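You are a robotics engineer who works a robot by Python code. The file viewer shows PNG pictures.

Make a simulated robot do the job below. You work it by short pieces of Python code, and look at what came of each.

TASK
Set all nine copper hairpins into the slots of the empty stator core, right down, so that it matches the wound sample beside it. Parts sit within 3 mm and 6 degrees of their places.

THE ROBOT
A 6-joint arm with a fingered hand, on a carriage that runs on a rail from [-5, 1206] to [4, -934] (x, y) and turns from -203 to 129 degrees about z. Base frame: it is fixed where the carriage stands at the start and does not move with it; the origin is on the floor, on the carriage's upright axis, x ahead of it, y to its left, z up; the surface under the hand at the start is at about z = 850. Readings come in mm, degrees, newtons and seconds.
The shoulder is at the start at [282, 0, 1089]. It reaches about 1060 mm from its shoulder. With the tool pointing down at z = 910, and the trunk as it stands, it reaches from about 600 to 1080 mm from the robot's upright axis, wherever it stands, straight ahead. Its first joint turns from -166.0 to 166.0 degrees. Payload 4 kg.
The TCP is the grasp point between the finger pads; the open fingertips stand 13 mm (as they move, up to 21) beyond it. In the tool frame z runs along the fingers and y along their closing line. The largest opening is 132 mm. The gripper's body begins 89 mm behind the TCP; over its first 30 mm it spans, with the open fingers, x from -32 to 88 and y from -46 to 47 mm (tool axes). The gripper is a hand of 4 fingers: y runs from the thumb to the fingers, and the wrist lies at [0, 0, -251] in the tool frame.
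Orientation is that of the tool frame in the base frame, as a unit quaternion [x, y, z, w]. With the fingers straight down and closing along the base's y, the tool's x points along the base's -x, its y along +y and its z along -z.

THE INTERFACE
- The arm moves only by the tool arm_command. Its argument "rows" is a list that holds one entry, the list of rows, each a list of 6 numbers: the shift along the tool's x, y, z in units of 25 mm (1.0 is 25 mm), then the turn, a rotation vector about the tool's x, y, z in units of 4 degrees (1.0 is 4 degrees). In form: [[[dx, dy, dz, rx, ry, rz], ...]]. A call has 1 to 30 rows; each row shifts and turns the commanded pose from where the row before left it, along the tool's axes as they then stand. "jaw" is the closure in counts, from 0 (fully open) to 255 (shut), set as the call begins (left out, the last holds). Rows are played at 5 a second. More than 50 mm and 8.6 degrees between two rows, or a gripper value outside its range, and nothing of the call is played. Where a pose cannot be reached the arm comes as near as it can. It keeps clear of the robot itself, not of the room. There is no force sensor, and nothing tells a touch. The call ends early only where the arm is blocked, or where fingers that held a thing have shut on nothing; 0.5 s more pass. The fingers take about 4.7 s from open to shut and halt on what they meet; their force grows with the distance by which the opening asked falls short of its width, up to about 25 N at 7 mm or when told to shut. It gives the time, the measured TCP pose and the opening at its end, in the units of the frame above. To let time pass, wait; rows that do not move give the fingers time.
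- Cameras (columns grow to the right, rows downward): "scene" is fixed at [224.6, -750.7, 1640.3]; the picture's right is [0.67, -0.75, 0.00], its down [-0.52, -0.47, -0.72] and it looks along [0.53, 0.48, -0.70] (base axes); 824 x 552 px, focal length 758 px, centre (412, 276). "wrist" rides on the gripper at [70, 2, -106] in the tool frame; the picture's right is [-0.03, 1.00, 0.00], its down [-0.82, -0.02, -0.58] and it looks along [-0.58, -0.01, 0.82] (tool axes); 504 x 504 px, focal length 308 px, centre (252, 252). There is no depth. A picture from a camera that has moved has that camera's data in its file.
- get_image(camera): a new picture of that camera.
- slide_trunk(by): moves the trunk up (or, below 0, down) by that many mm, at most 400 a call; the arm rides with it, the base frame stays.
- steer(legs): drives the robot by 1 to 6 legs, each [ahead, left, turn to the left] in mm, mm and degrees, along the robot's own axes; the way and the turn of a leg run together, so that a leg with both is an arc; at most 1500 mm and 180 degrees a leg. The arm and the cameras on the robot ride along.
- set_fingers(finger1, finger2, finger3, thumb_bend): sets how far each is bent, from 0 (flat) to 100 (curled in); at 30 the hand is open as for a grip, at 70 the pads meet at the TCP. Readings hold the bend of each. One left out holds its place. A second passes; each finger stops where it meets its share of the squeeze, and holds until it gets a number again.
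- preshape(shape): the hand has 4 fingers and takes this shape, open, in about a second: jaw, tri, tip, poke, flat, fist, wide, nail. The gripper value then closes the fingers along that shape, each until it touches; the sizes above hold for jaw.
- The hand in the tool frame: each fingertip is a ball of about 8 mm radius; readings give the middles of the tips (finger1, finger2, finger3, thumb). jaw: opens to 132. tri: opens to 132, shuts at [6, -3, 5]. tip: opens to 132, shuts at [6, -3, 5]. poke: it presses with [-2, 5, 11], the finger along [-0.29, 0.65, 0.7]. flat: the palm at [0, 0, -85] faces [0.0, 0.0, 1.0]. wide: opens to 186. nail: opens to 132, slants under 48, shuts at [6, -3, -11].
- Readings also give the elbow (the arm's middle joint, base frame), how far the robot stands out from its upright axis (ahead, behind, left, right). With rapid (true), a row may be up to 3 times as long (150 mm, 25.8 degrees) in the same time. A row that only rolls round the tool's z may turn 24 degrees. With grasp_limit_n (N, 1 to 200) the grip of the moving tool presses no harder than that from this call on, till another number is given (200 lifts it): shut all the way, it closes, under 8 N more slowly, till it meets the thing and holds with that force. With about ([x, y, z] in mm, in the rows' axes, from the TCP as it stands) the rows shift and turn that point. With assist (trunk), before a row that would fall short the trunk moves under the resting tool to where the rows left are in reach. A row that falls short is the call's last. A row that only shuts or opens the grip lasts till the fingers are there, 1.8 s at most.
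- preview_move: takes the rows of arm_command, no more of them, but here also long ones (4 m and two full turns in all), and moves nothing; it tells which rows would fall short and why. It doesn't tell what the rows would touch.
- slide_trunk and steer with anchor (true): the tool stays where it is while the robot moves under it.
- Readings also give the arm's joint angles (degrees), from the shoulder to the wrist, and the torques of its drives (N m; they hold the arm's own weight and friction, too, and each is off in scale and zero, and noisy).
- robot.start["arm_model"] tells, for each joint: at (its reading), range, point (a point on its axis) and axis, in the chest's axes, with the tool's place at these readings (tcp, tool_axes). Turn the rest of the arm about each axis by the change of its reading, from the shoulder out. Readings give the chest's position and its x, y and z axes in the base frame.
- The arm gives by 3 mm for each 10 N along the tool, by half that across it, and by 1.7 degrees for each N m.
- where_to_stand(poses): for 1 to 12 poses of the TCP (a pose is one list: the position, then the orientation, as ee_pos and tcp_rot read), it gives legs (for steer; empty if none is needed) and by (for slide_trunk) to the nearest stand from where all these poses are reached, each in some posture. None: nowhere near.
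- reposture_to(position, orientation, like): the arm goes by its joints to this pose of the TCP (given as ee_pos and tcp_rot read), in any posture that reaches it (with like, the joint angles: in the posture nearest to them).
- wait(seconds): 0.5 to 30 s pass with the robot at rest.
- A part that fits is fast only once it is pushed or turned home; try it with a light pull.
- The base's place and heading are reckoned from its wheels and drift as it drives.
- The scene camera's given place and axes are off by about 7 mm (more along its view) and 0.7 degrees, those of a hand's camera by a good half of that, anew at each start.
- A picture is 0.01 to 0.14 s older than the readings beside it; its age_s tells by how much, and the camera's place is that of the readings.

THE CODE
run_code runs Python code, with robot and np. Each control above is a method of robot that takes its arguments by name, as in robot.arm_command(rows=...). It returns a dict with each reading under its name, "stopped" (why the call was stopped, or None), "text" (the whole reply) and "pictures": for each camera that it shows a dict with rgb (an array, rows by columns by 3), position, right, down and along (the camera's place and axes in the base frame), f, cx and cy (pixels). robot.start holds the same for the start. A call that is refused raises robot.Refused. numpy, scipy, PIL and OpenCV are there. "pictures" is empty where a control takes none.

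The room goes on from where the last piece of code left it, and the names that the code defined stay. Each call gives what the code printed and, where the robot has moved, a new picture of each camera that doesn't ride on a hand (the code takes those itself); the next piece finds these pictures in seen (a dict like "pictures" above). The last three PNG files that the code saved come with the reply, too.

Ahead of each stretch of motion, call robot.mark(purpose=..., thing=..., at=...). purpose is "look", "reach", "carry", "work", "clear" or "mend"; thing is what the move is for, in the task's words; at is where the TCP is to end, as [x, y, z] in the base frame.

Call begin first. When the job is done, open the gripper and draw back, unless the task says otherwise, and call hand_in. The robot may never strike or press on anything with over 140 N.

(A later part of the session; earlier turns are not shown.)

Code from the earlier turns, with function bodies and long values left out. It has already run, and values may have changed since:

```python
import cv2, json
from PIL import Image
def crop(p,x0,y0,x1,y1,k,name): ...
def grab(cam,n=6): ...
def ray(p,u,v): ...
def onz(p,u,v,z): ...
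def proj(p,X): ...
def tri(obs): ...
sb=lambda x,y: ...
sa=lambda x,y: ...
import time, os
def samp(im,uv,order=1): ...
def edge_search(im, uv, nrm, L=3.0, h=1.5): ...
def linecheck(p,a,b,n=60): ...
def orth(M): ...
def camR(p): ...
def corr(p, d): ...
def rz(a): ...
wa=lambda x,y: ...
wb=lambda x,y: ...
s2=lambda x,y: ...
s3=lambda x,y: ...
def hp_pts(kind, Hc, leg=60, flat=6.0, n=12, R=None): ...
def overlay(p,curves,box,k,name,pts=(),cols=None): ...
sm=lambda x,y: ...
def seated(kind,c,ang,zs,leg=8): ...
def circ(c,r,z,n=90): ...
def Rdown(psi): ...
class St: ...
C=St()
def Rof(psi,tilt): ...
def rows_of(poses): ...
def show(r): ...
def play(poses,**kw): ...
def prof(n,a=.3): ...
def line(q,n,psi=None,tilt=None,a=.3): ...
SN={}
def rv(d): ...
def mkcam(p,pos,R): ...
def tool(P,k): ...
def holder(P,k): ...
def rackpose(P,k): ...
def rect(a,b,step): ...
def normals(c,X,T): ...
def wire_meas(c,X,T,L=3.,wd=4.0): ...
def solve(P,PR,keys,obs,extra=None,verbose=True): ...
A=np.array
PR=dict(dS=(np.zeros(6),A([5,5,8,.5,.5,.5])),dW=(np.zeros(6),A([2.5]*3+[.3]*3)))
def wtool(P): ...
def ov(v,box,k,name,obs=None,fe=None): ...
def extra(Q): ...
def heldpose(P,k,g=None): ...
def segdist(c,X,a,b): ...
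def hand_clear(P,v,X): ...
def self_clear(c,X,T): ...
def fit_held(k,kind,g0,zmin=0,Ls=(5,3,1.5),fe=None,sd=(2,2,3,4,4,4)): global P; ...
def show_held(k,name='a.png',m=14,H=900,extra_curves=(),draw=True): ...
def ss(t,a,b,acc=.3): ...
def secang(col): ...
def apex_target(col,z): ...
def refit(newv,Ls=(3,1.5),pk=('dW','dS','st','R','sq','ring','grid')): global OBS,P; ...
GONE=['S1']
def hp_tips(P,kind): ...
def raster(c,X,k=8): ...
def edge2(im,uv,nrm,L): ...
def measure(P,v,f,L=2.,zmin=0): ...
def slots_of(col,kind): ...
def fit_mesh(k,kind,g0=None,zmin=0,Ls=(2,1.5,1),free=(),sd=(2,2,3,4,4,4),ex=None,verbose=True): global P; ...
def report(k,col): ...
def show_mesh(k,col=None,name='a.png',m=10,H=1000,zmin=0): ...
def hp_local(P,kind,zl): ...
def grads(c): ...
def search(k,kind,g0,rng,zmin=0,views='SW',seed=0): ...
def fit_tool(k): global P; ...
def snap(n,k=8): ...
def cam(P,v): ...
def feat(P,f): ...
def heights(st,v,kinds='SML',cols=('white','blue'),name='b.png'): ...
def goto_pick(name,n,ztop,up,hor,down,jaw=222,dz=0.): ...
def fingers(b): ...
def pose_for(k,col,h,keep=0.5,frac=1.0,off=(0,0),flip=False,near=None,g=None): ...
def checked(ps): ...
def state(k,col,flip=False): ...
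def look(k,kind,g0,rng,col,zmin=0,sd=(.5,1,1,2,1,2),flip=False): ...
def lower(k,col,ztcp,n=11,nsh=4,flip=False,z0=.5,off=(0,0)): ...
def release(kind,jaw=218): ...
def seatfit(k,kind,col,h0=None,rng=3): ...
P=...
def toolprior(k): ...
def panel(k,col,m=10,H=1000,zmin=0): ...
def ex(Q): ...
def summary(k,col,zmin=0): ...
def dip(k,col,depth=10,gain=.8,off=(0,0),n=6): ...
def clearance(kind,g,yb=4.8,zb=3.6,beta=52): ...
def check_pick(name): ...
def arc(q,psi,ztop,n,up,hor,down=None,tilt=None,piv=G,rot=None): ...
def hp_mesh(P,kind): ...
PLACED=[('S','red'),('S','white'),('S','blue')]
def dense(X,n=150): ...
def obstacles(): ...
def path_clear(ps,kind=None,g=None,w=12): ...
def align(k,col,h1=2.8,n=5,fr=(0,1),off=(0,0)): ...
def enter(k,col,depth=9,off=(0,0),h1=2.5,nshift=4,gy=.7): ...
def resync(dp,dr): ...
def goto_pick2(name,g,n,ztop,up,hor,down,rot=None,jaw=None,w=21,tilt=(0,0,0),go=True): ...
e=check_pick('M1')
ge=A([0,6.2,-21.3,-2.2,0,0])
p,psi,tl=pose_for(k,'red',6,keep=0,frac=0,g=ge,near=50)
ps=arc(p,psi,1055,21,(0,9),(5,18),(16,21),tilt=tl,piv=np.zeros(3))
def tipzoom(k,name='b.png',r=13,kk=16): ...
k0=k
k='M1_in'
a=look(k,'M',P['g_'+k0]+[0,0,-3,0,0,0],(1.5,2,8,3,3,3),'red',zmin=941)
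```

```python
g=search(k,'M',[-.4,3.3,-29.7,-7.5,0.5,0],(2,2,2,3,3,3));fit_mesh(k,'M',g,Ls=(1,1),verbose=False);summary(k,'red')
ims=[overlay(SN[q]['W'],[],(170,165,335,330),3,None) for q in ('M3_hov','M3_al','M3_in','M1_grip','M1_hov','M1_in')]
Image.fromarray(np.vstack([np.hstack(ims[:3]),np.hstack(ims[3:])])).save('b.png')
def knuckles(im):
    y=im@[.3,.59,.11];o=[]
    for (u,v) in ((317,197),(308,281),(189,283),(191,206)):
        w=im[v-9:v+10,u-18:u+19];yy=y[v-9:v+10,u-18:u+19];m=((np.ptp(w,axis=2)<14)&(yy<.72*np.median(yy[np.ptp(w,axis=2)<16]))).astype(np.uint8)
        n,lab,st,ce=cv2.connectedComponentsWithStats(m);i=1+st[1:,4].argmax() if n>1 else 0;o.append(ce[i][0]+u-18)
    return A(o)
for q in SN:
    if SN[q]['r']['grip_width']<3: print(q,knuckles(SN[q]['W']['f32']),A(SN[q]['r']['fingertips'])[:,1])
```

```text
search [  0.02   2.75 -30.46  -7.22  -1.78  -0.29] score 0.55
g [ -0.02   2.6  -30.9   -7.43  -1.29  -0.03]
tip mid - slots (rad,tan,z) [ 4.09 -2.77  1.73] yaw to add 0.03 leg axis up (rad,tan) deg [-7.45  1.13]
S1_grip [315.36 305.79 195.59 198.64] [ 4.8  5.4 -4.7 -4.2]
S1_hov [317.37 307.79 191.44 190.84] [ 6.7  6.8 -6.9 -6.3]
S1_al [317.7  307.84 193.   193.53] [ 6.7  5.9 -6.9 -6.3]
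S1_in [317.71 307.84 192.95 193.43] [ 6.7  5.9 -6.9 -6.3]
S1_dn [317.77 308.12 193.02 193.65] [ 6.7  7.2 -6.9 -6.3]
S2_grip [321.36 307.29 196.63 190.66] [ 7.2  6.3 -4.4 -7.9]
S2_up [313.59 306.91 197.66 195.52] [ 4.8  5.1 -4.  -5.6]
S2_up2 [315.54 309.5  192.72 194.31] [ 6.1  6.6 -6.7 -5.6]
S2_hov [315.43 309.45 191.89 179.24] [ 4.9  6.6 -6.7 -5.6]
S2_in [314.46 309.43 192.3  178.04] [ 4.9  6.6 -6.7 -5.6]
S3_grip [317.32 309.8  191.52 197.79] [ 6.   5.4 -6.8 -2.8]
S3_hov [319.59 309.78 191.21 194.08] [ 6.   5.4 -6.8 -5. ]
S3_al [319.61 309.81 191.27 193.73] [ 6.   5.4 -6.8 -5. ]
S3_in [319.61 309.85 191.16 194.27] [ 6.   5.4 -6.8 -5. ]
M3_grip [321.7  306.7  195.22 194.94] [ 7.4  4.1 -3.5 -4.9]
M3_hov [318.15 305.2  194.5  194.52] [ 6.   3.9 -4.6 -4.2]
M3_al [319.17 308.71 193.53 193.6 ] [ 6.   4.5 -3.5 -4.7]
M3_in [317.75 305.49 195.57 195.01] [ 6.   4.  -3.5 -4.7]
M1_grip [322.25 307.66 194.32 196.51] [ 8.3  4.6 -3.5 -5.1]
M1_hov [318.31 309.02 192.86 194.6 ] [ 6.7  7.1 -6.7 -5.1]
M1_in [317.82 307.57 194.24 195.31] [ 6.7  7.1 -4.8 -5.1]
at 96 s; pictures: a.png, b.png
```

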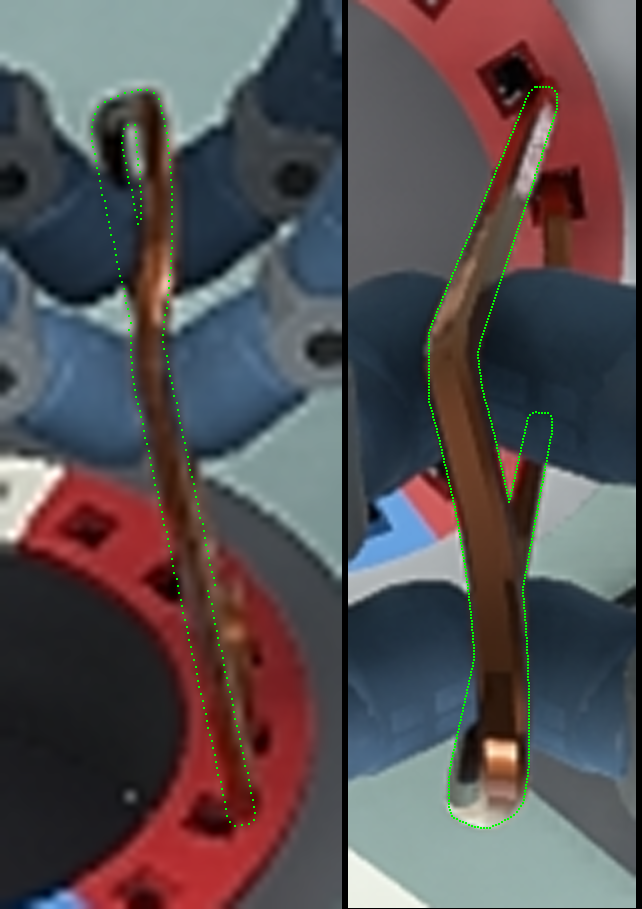

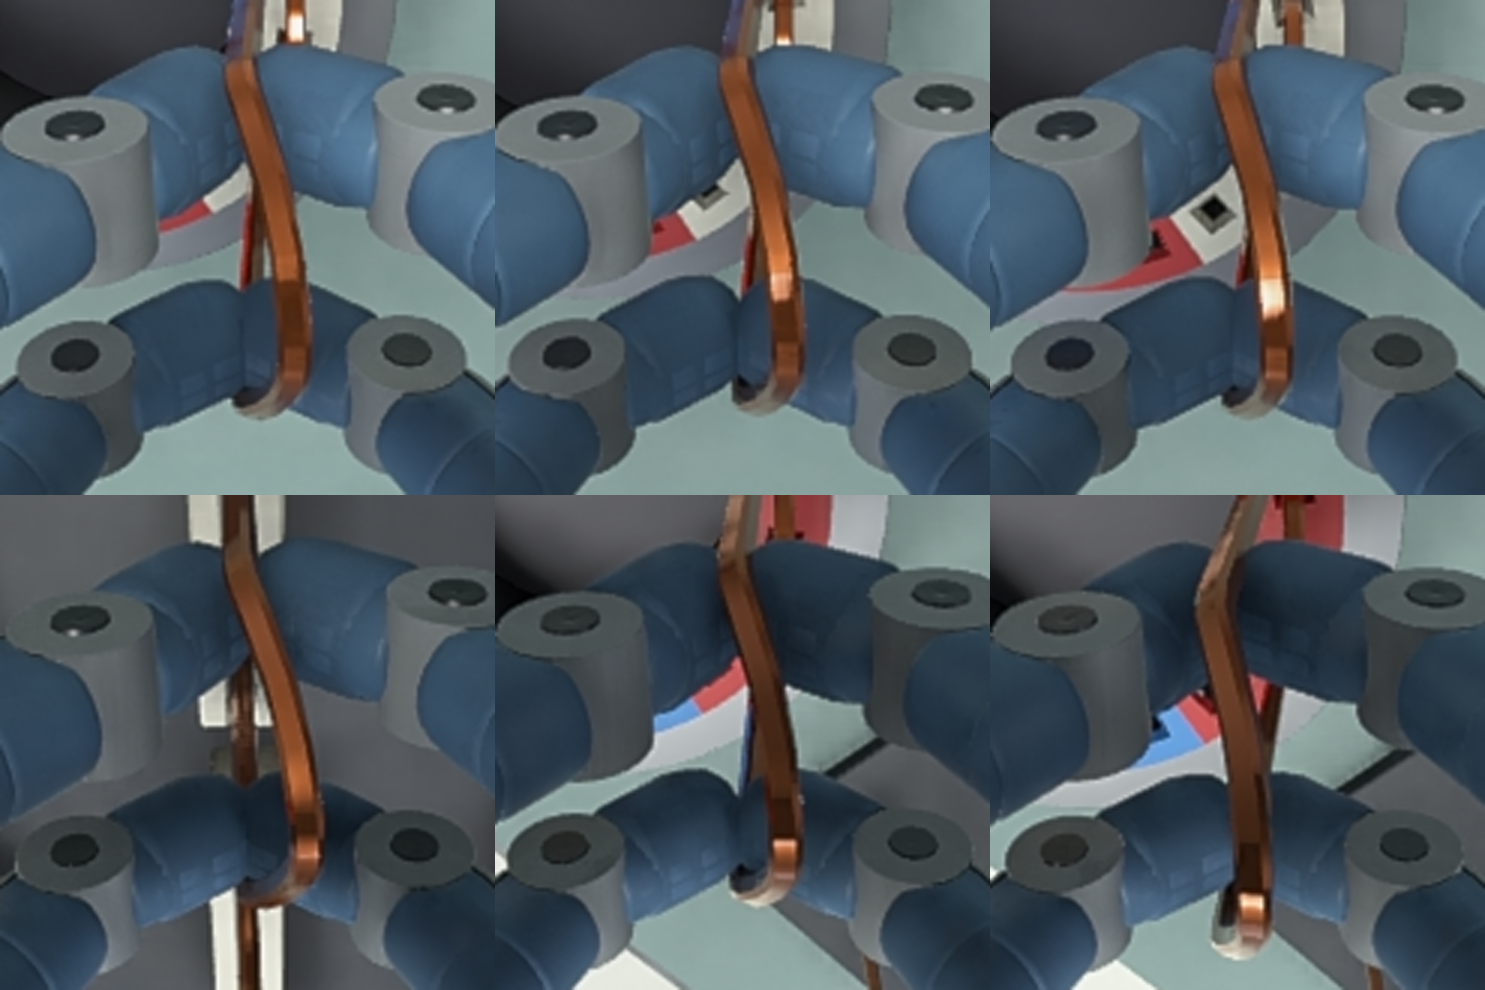

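```python
robot.mark(purpose='mend',thing='medium copper hairpin',at=(C.p+[0,0,13]).tolist())
r=fingers(71)
r=play(line(C.p+[0,0,13]+rz(secang('red'))@[0,-.8,0],5,a=.45))
k='M1_h2';a=look(k,'M',[0,5.5,-20.5,-5.5,0,0],(2,3,3,5,3,3),'red');tipzoom(k);print(knuckles(a['W']['f32']))
```

```text
t 97.2 stopped None pos [741.2, -218.1, 1016.5] err [ 1.54 -1.47 -0.6 ] rerr [ 0.1  -0.21  0.02] w 0.0
  tips [[18.1, 6.7, 4.8], [-17.2, 6.5, 3.7], [-18.7, -6.6, 4.1], [18.8, -4.9, 3.4]] 
  q [2.1, 15.1, 0.0, 116.3, 0.1, 48.5, 37.9] tq [-0.58, -16.29, 1.11, -8.31, -0.24, 0.11, -0.1] chest [282.8, -202.4, 1088.8]
  bend [71.0, 71.0, 71.0, 71.0]
t 98.5 stopped None pos [740.3, -217.1, 1031.0] err [1.15 0.15 0.9 ] rerr [ 0.1  -0.21  0.02] w 0.0
  tips [[18.2, 6.9, 5.4], [-17.2, 6.5, 3.7], [-18.7, -6.6, 4.1], [17.5, -7.2, 4.3]] 
  q [2.2, 14.0, 0.0, 115.4, 0.1, 50.4, 37.8] tq [-1.1, -15.82, 0.92, -8.62, -0.27, 0.12, -0.1] chest [282.8, -202.4, 1088.8]
tool [ 0.95  0.62  1.29  0.09 -0.14  0.06]
search [ -0.37   4.79 -18.01  -3.74   2.39   1.18] score 0.54
g [ -0.57   5.07 -17.48  -3.63   2.16   0.39]
tip mid - slots (rad,tan,z) [-0.16  2.55  1.01] yaw to add 0.30 leg axis up (rad,tan) deg [-3.68 -2.31]
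[319.19 309.35 191.38 191.28]
at 99 s; pictures: scene, a.png, b.png
```

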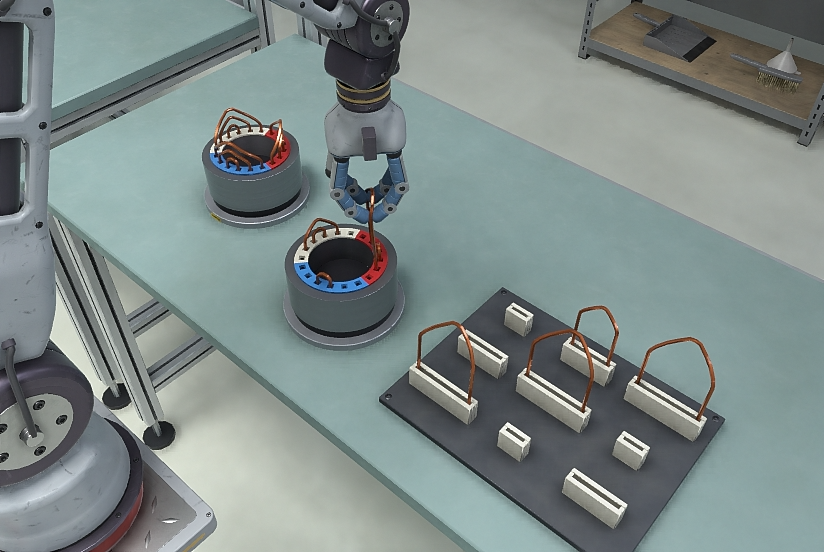

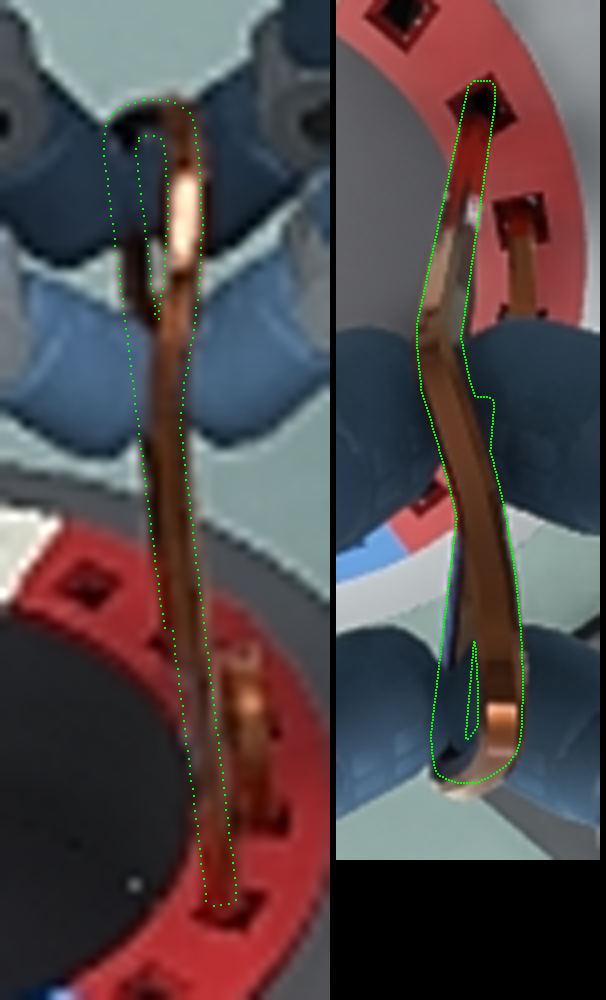

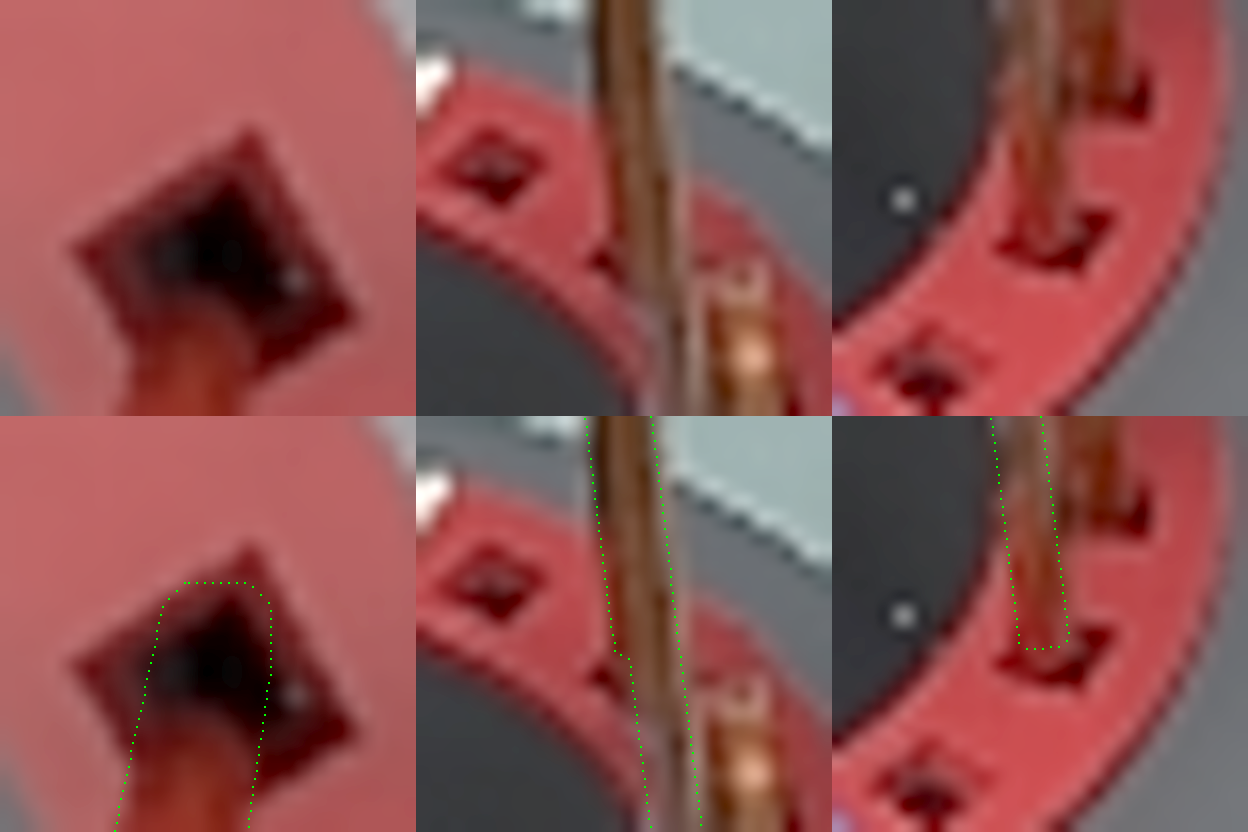

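```python
def zoompx(k,j,x,y,r=13,kk=16):
    t,i=(('W',0),('S',0),('S',1))[j];p,R=heldpose(P,k);u=proj(cam(P,(t,k)),hp_tips(P,SN[k]['kind'])[i]@R.T+p);return (u-r).astype(int)+A([x-j*2*r*kk,y])/kk
def tipfit(k,col,wt,st=None,zmin=0):
    global P
    kind=SN[k]['kind']
    def ex(Q):
        p,R=heldpose(Q,k);tp=hp_tips(Q,kind);o=(proj(cam(Q,('W',k)),p+R@(tp[0]+[0,2.2,0]))-wt)/.2
        if st is not None:
            c=cam(Q,('S',k));d=c['position']-p;d[2]=0;d/=np.linalg.norm(d);o=np.r_[o,(proj(c,p+R@tp[1]+2.1*d)-st)/.3]
        return o
    PR['g_'+k]=(P['g_'+k].copy(),A([1,.5,2,5,5,1]));P=solve(P,PR,['g_'+k],[],ex,verbose=False)
    fit_mesh(k,kind,P['g_'+k],Ls=(2,1.2,1),ex=ex,sd=(2,1,2,2,2,2),verbose=False,zmin=zmin);print(ex(P));summary(k,col);tipzoom(k)
tipfit(k,'red',zoompx(k,0,193,303),zoompx(k,2,1043,240))
```

```text
[ 0.15 -0.44 -0.76  1.63]
g [ -0.41   5.14 -19.39  -3.13  -0.48   0.25]
tip mid - slots (rad,tan,z) [-1.02 -2.28  2.88] yaw to add 0.25 leg axis up (rad,tan) deg [-3.17  0.33]
at 99 s; pictures: a.png, b.png
```

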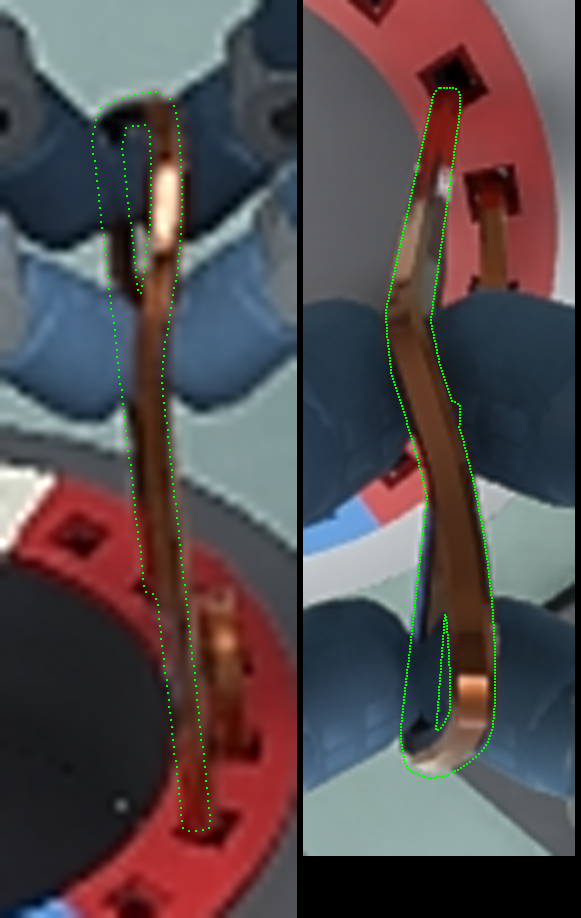

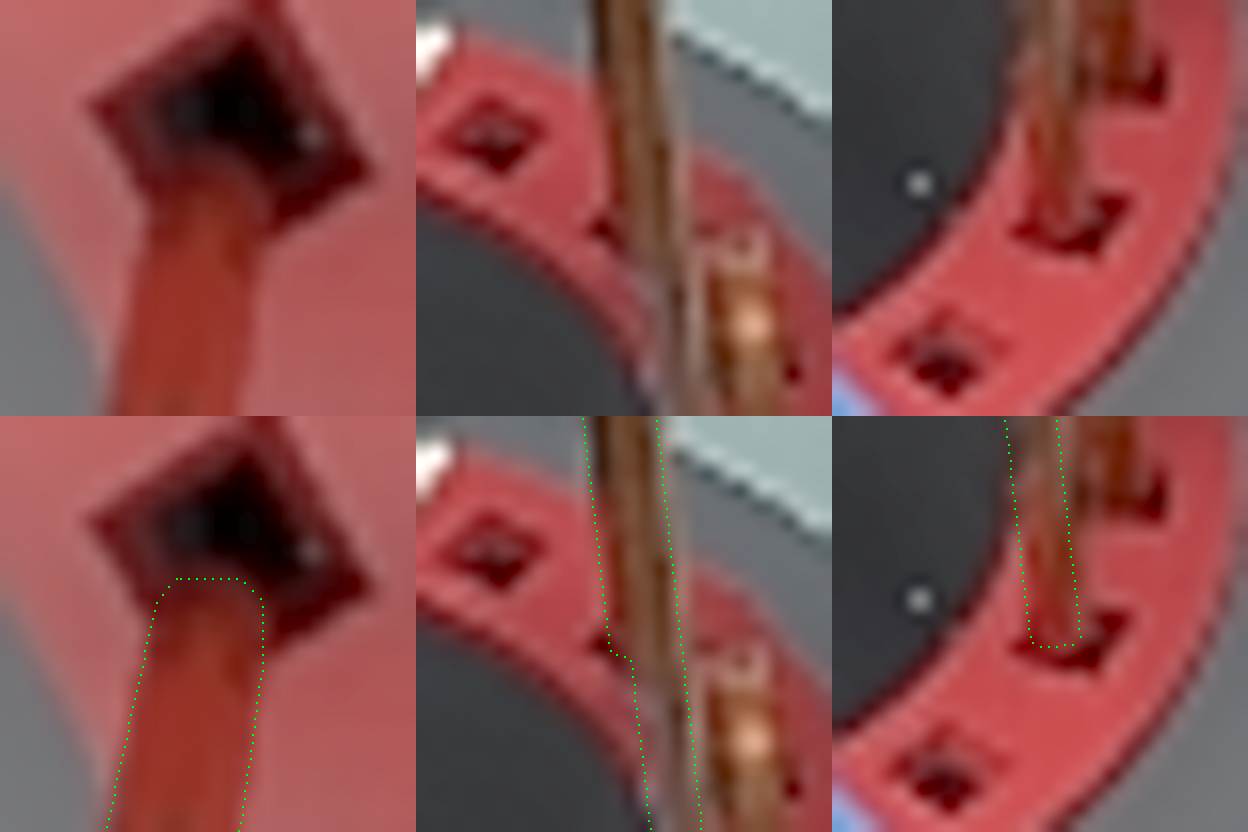

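```python
r=enter(k,'red',depth=None,h1=1.7,nshift=4,gy=0)
k0=k;k='M1_al';a=look(k,'M',P['g_'+k0],(.7,.7,.7,2,1,1),'red');tipzoom(k);print(knuckles(a['W']['f32']))
```

```text
t 99.7 stopped None pos [741.9, -215.3, 1030.3] err [0.51 0.85 1.38] rerr [ 0.1  -0.21  0.02] w 0.0
  tips [[18.2, 6.9, 5.4], [-17.2, 6.5, 3.7], [-18.7, -6.6, 4.1], [17.5, -7.2, 4.3]] 
  q [2.1, 14.3, 0.0, 115.3, 0.1, 50.3, 37.9] tq [-1.46, -16.14, 0.89, -8.88, -0.31, 0.13, -0.05] chest [282.8, -202.4, 1088.8]
tool [ 0.    0.57  0.63  0.1  -0.14  0.04]
search [  0.09   5.02 -19.04  -3.56  -0.7    0.43] score 0.54
g [  0.05   5.01 -18.82  -3.67  -0.73   0.2 ]
tip mid - slots (rad,tan,z) [ 0.16 -0.63  0.44] yaw to add 0.23 leg axis up (rad,tan) deg [-3.7   0.56]
[319.19 309.36 191.38 191.28]
at 100 s; pictures: scene, a.png, b.png
```

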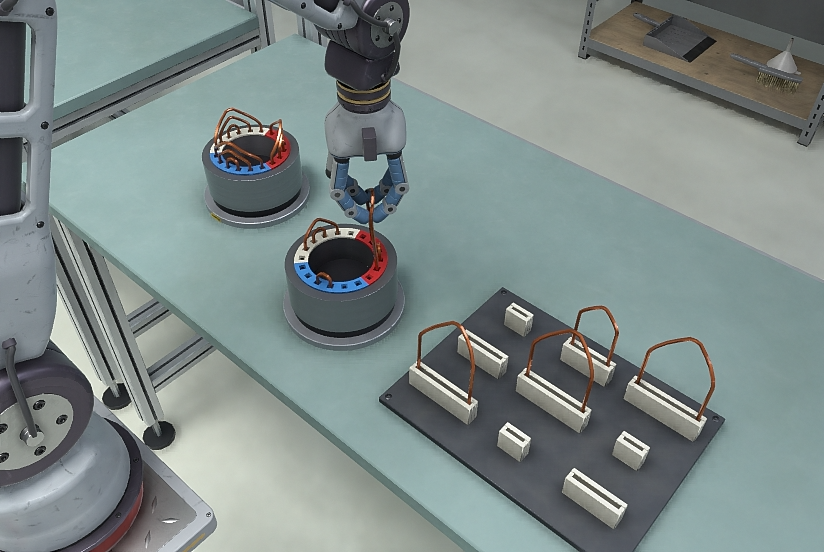

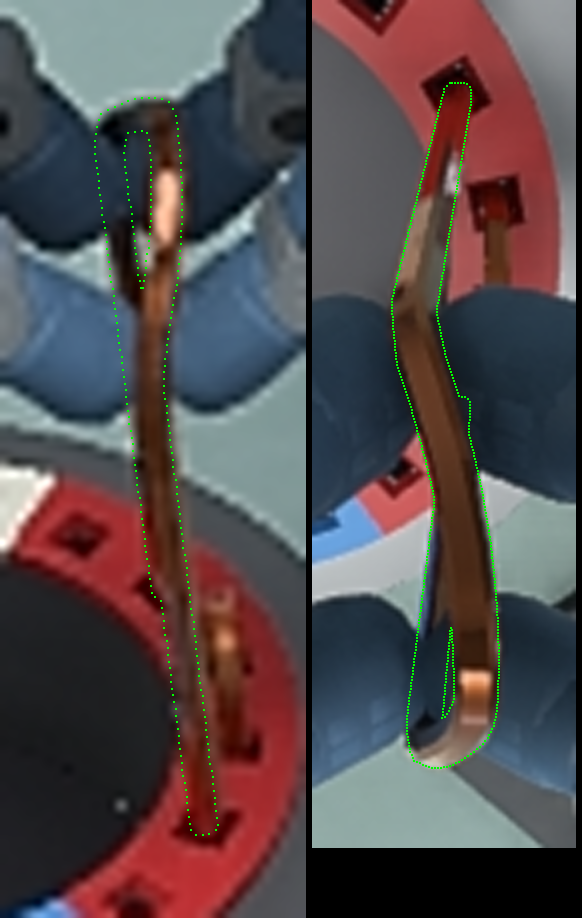

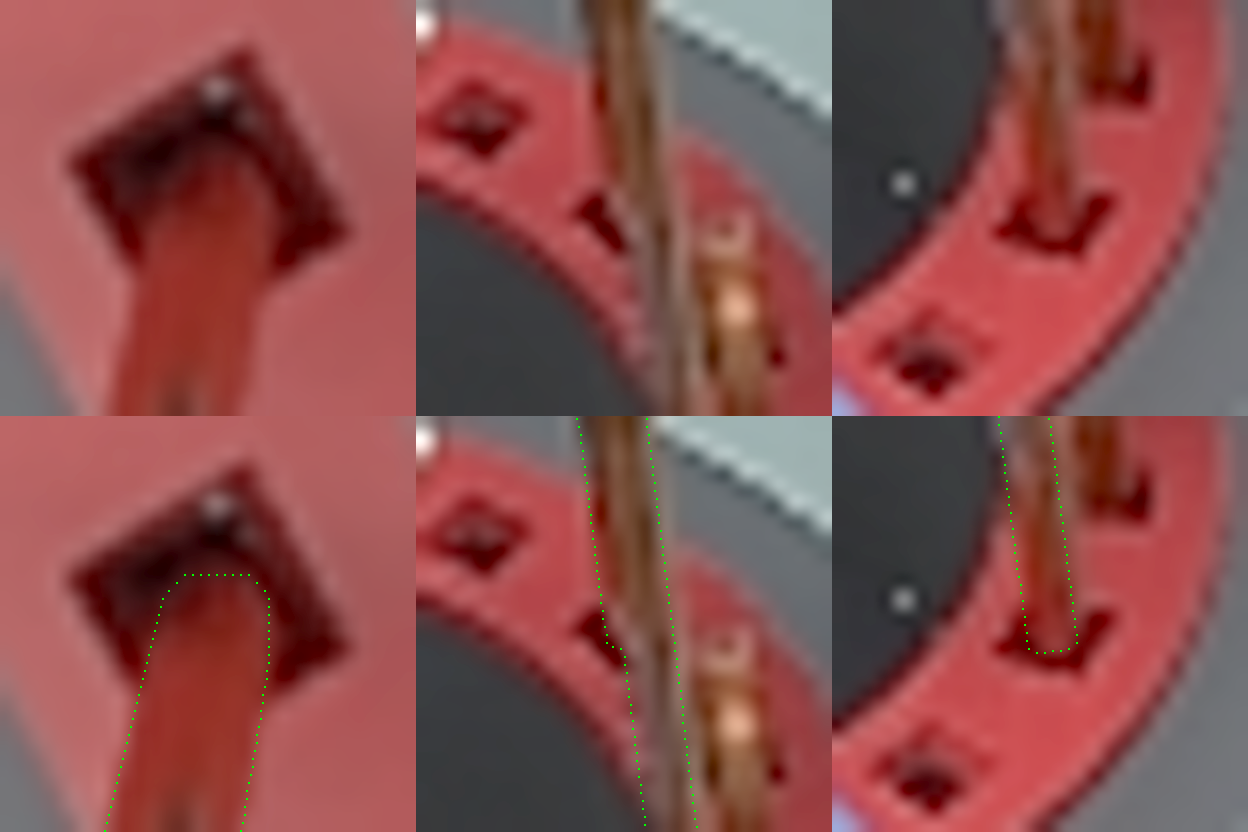

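```python
_o=np.array([[2,-1.],[2,1.],[1.,2],[-1.,2],[-2,1.],[-2,-1.],[-1.,-2],[1.,-2]]);OCT=np.stack([_o,(_o+np.roll(_o,-1,0))/2],1).reshape(16,2)
def hp_mesh(P,kind):
    X,T=hp_local(P,kind,np.linspace(1.5,P['leg'][0],34));an=np.arctan2(X[:,1],X[:,0]+P['R'][0])*(kind!='S');rad=np.stack([np.cos(an),np.sin(an),0*an],1);B=np.cross(T,rad)
    return X[:,None]+OCT[None,:,:1]*rad[:,None]+OCT[None,:,1:]*B[:,None]
robot.mark(purpose='carry',thing='medium copper hairpin',at=[745.,-219.,964.])
r=dip(k,'red',n=5)
k0=k;k='M1_in2';a=look(k,'M',P['g_'+k0]+[0,0,-3,0,0,0],(1.5,2,8,3,1.5,2),'red',zmin=941)
```

```text
t 101.1 stopped None pos [742.6, -215.6, 1018.2] err [ 1.    0.09 -0.28] rerr [ 0.1  -0.21 -0.21] w 0.0
  tips [[18.2, 6.9, 5.4], [-17.2, 6.5, 3.7], [-18.7, -6.6, 4.1], [17.5, -7.2, 4.3]] 
  q [2.0, 15.2, 0.0, 116.0, 0.1, 48.6, 38.0] tq [-0.74, -16.09, 0.77, -8.59, -0.31, -0.08, -0.09] chest [282.8, -202.4, 1088.8]
tool [ 0.43  0.58  0.07  0.1  -0.16 -0.17]
search [  0.4    5.16 -18.79  -3.35  -1.22  -0.03] score 0.54
g [  0.21   5.02 -18.9   -3.48  -0.84  -0.04]
tip mid - slots (rad,tan,z) [  0.02   0.05 -10.49] yaw to add -0.02 leg axis up (rad,tan) deg [-3.54  0.66]
at 101 s; pictures: scene, a.png
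```

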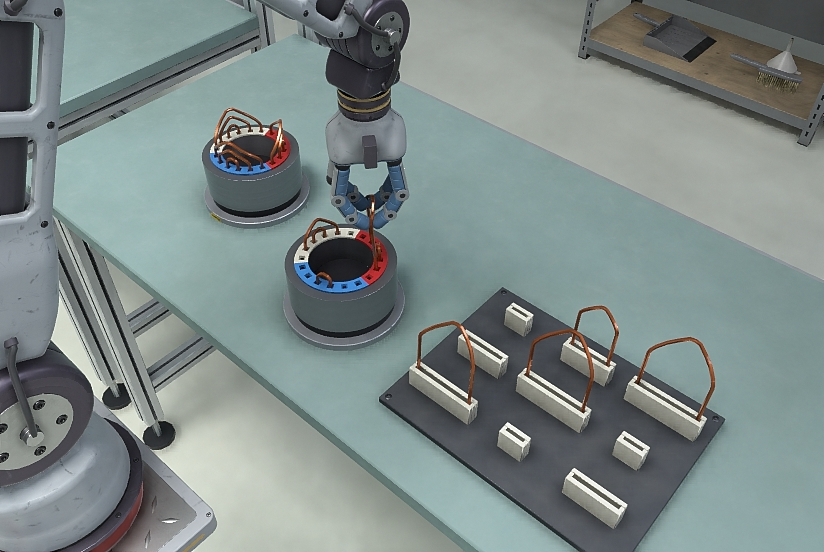

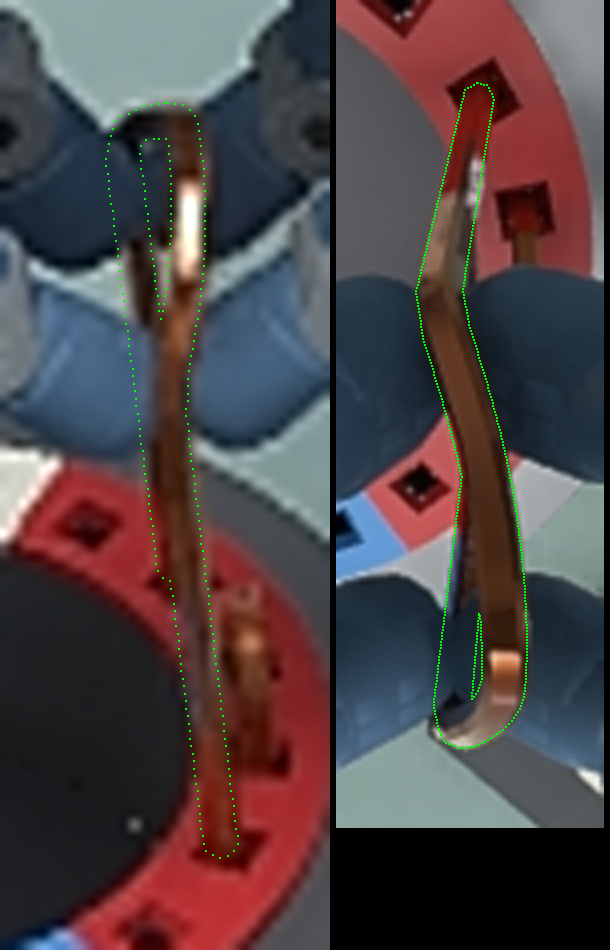

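```python
r=lower(k,'red',964.3,n=10)
if r['stopped'] is None:
    release('M',jaw=206);seatfit('M1_rel','M','red',rng=6)
```

```text
shift [ 3.4  -4.18  0.  ]
t 103.3 stopped None pos [746.7, -219.4, 964.6] err [1.7  0.47 0.3 ] rerr [ 0.1  -0.21 -0.21] w 0.0
  tips [[18.2, 6.9, 5.4], [-17.2, 6.5, 3.7], [-18.7, -6.6, 4.1], [17.5, -7.2, 4.3]] 
  q [2.5, 20.4, 0.0, 118.3, 0.1, 41.1, 37.4] tq [-0.9, -17.29, 0.99, -7.53, -0.26, -0.07, -0.05] chest [282.8, -202.4, 1088.8]
t 104.0 stopped None pos [746.6, -219.3, 964.6] err [1.6  0.57 0.3 ] rerr [ 0.1  -0.21 -0.21] w 22.1
  tips [[18.5, 19.2, 4.7], [-17.0, 19.1, 4.9], [-17.8, -19.4, 4.5], [17.6, -21.1, 5.2]] 
  q [2.5, 20.4, 0.0, 118.4, 0.1, 41.1, 37.4] tq [-1.21, -17.72, 1.1, -7.71, -0.26, 0.12, -0.09] chest [282.8, -202.4, 1088.8]
search [-0.89  5.65 -6.13  0.3  -0.21  0.16] score 0.53
apex over the core [-0.91 -0.53 31.02]
at 104 s; pictures: scene, a.png
```

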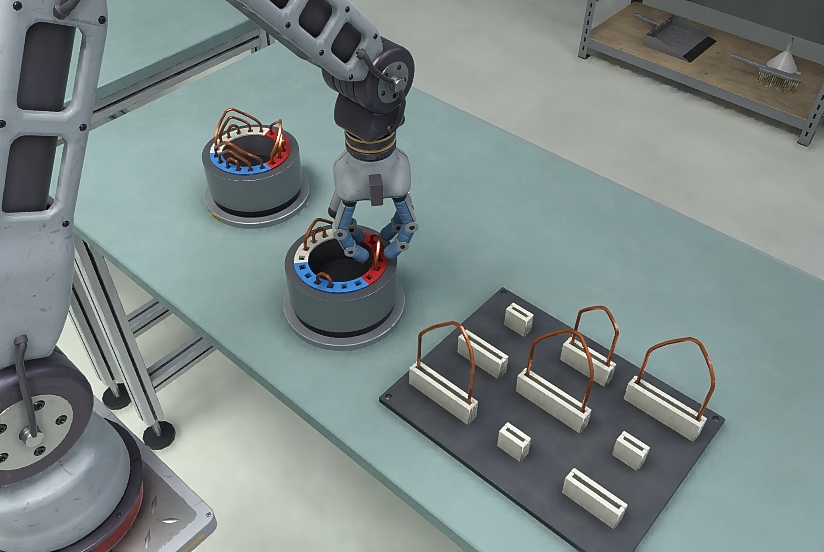

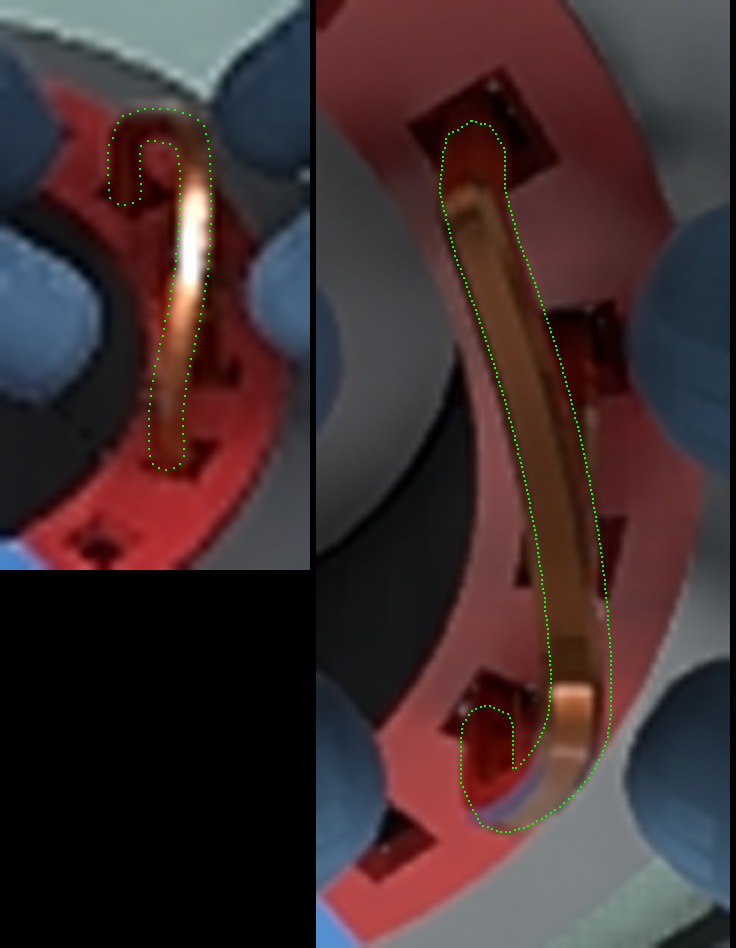

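```python
PLACED.append(('M','red'))
goto_pick2('M2',[0,6.8,-20.5],20,1015,(0,5),(2,15),(13,20))
e=check_pick('M2')
```

```text
finger clearance [ 6  6 11 22 25 30 47 70 65 63 43 30 30 29 23 13  6  5  6  5]
max row [1.15 0.98 0.58 0.   0.   1.09]
t 108.3 stopped None pos [834.0, -509.2, 949.8] err [ 1.76 -0.43  0.64] rerr [ 0.24 -0.08 -0.17] w 25.4
  tips [[17.9, 21.1, 6.3], [-18.4, 20.2, 4.6], [-18.3, -20.9, 4.7], [18.0, -20.8, 5.2]] 
  q [29.6, 39.8, 0.0, 86.2, 0.2, 54.0, -29.5] tq [-0.91, -26.4, 0.96, -8.64, -0.31, 0.04, -0.03] chest [282.9, -202.4, 1088.8]
dW [ 0.34 -2.09  0.01  0.27 -0.11 -0.36]
st [ 710.2  -190.26  939.92 -109.66]
grid [ 751.79 -509.72  891.61    0.34   79.79  107.89]
t_M2_at [ 0.49  0.45  0.21  0.19 -0.06 -0.03]
apex in tool [ -0.73   7.03 -20.6 ] rot [ 0.8 -0.3 -0.1]
at 108 s; pictures: scene, a.png
```

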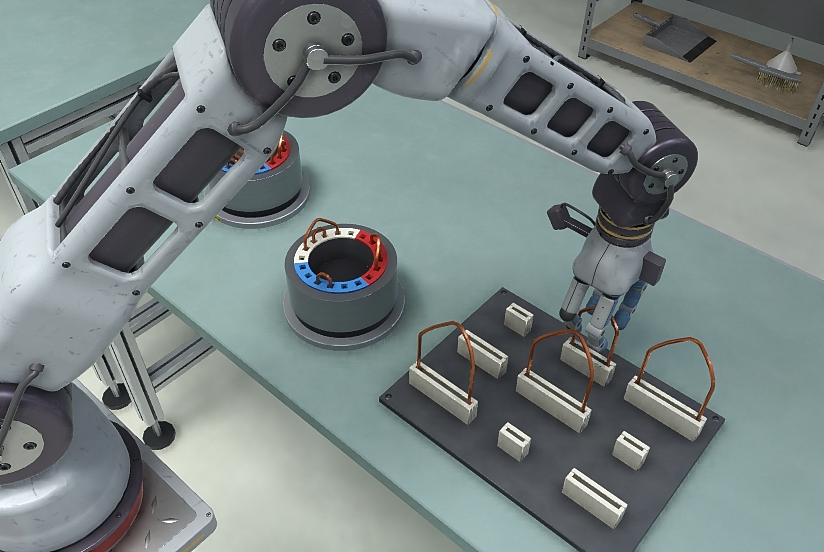

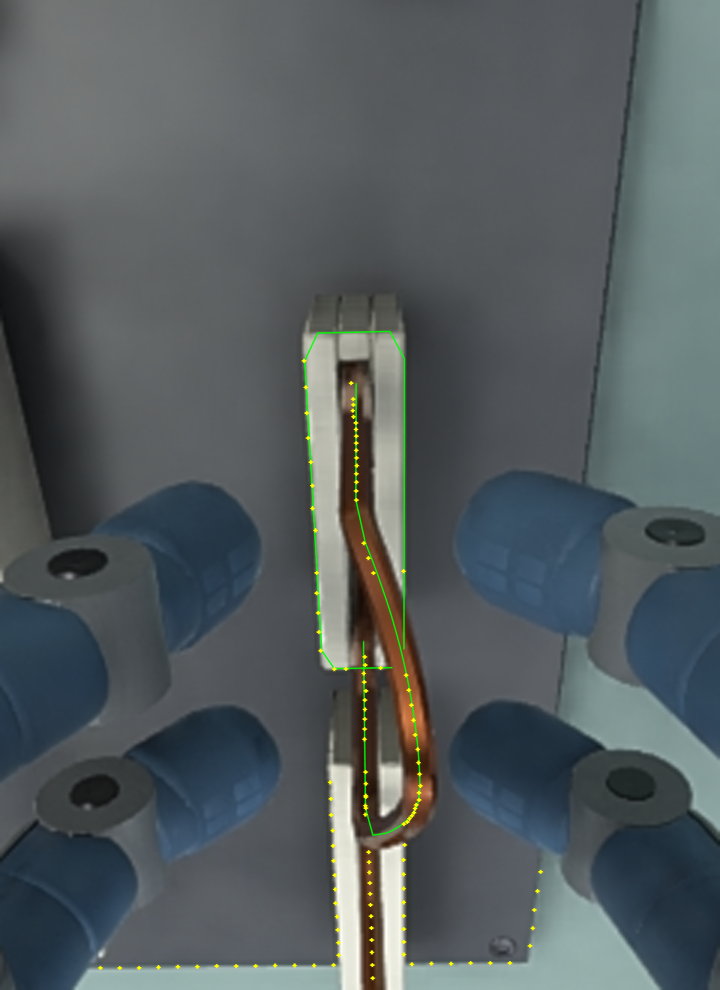

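```python
r=fingers(71);GONE.append('M2');ty=A(r['fingertips'])[:,1];assert ty[0]-ty[3]<16 and ty[1]-ty[2]<16
k='M2_grip';a=look(k,'M',e,(1.5,2,4,2,2,3),None,zmin=893);assert abs(P['g_'+k][:3]-[0,7,-21]).max()<2.5;print(knuckles(a['W']['f32']))
ge=A([0,5.1,-19,-3.4,-.5,0]);p,psi,tl=pose_for(k,'blue',6,keep=0,frac=0,g=ge,near=-70);print(p,psi,tl)
ps=arc(p,psi,1092,30,(0,11),(6,26),(22,30),tilt=tl,piv=np.zeros(3),rot=(5,28));path_clear(ps,'M',ge,w=7)
robot.mark(purpose='carry',thing='medium copper hairpin',at=[p[0],p[1],964.5])
```

```text
t 109.5 stopped None pos [833.9, -509.3, 950.2] err [ 1.66 -0.53  1.04] rerr [ 0.24 -0.08 -0.17] w 0.1
  tips [[18.3, 7.1, 4.0], [-18.2, 6.8, 3.7], [-18.3, -7.9, 3.6], [18.5, -7.2, 5.2]] 
  q [29.6, 39.7, 0.0, 86.2, 0.2, 54.0, -29.5] tq [-1.21, -25.64, 0.92, -8.84, -0.25, 0.05, -0.07] chest [282.8, -202.4, 1088.8]
  bend [71.0, 71.0, 70.0, 70.0]
tool [ 0.63  0.95  0.62  0.21 -0.13 -0.08]
search [  0.17   6.96 -20.04   1.05  -0.9    0.28] score 0.56
g [  0.21   6.97 -20.19   0.86  -0.73   0.07]
[318.49 310.26 190.52 191.96]
[ 672.56 -205.22 1034.96] -69.64094876874607 [ 0.  0. -0.]
finger clearance [ 13  15  19  27  36  48  60  71  81  90  96 100 105 110 107 106 107 112 121 115 113 112 113 110 102  92  82  72  66  64]
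hairpin clearance [38 38 38 38 38 38 38 43 44 36 32 32 40 55 49 45 47 56 69 60 52 44 41 36 31 25 19 14  8  6]
max row [0.65 0.98 0.74 0.   0.   2.05]
at 110 s; pictures: scene, a.png
```

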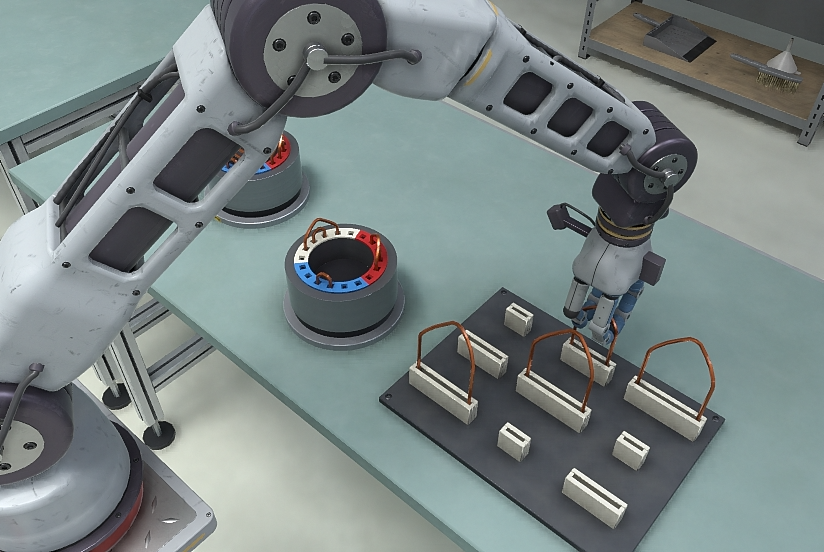

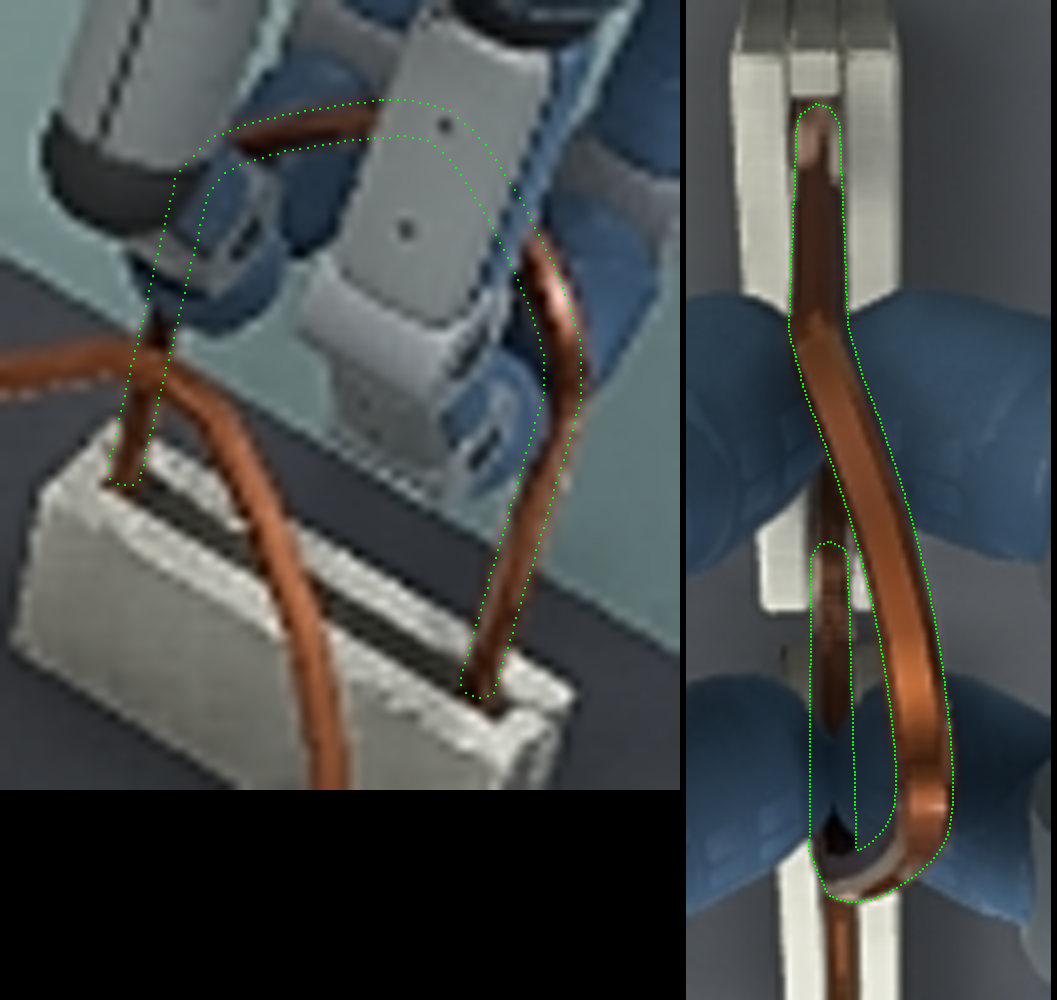

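```python
r=play(checked(ps))
k='M2_hov';a=look(k,'M',ge,(2,2,2,5,2,2),'blue');tipzoom(k);print(knuckles(a['W']['f32']))
```

```text
t 115.9 stopped None pos [673.6, -205.5, 1034.6] err [ 1.04 -0.28 -0.36] rerr [ 0.06 -0.32 -0.16] w 0.1
  tips [[18.3, 7.1, 4.0], [-18.2, 6.8, 3.7], [-17.8, -7.7, 4.1], [19.2, -6.7, 3.9]] 
  q [0.9, 5.8, 0.0, 126.0, 0.0, 47.9, 159.3] tq [-0.99, -12.3, 0.89, -8.55, -0.34, 0.0, -0.16] chest [282.9, -202.4, 1088.8]
tool [ 0.51 -0.36 -0.58 -0.05 -0.29 -0.14]
search [  0.97   5.35 -19.46  -3.7   -0.55  -0.36] score 0.60
g [  0.95   5.32 -19.54  -3.78  -0.29  -0.45]
tip mid - slots (rad,tan,z) [0.2  2.05 5.92] yaw to add -0.31 leg axis up (rad,tan) deg [-3.52  0.13]
[318.12 310.12 190.63 191.51]
at 116 s; pictures: scene, a.png, b.png
```

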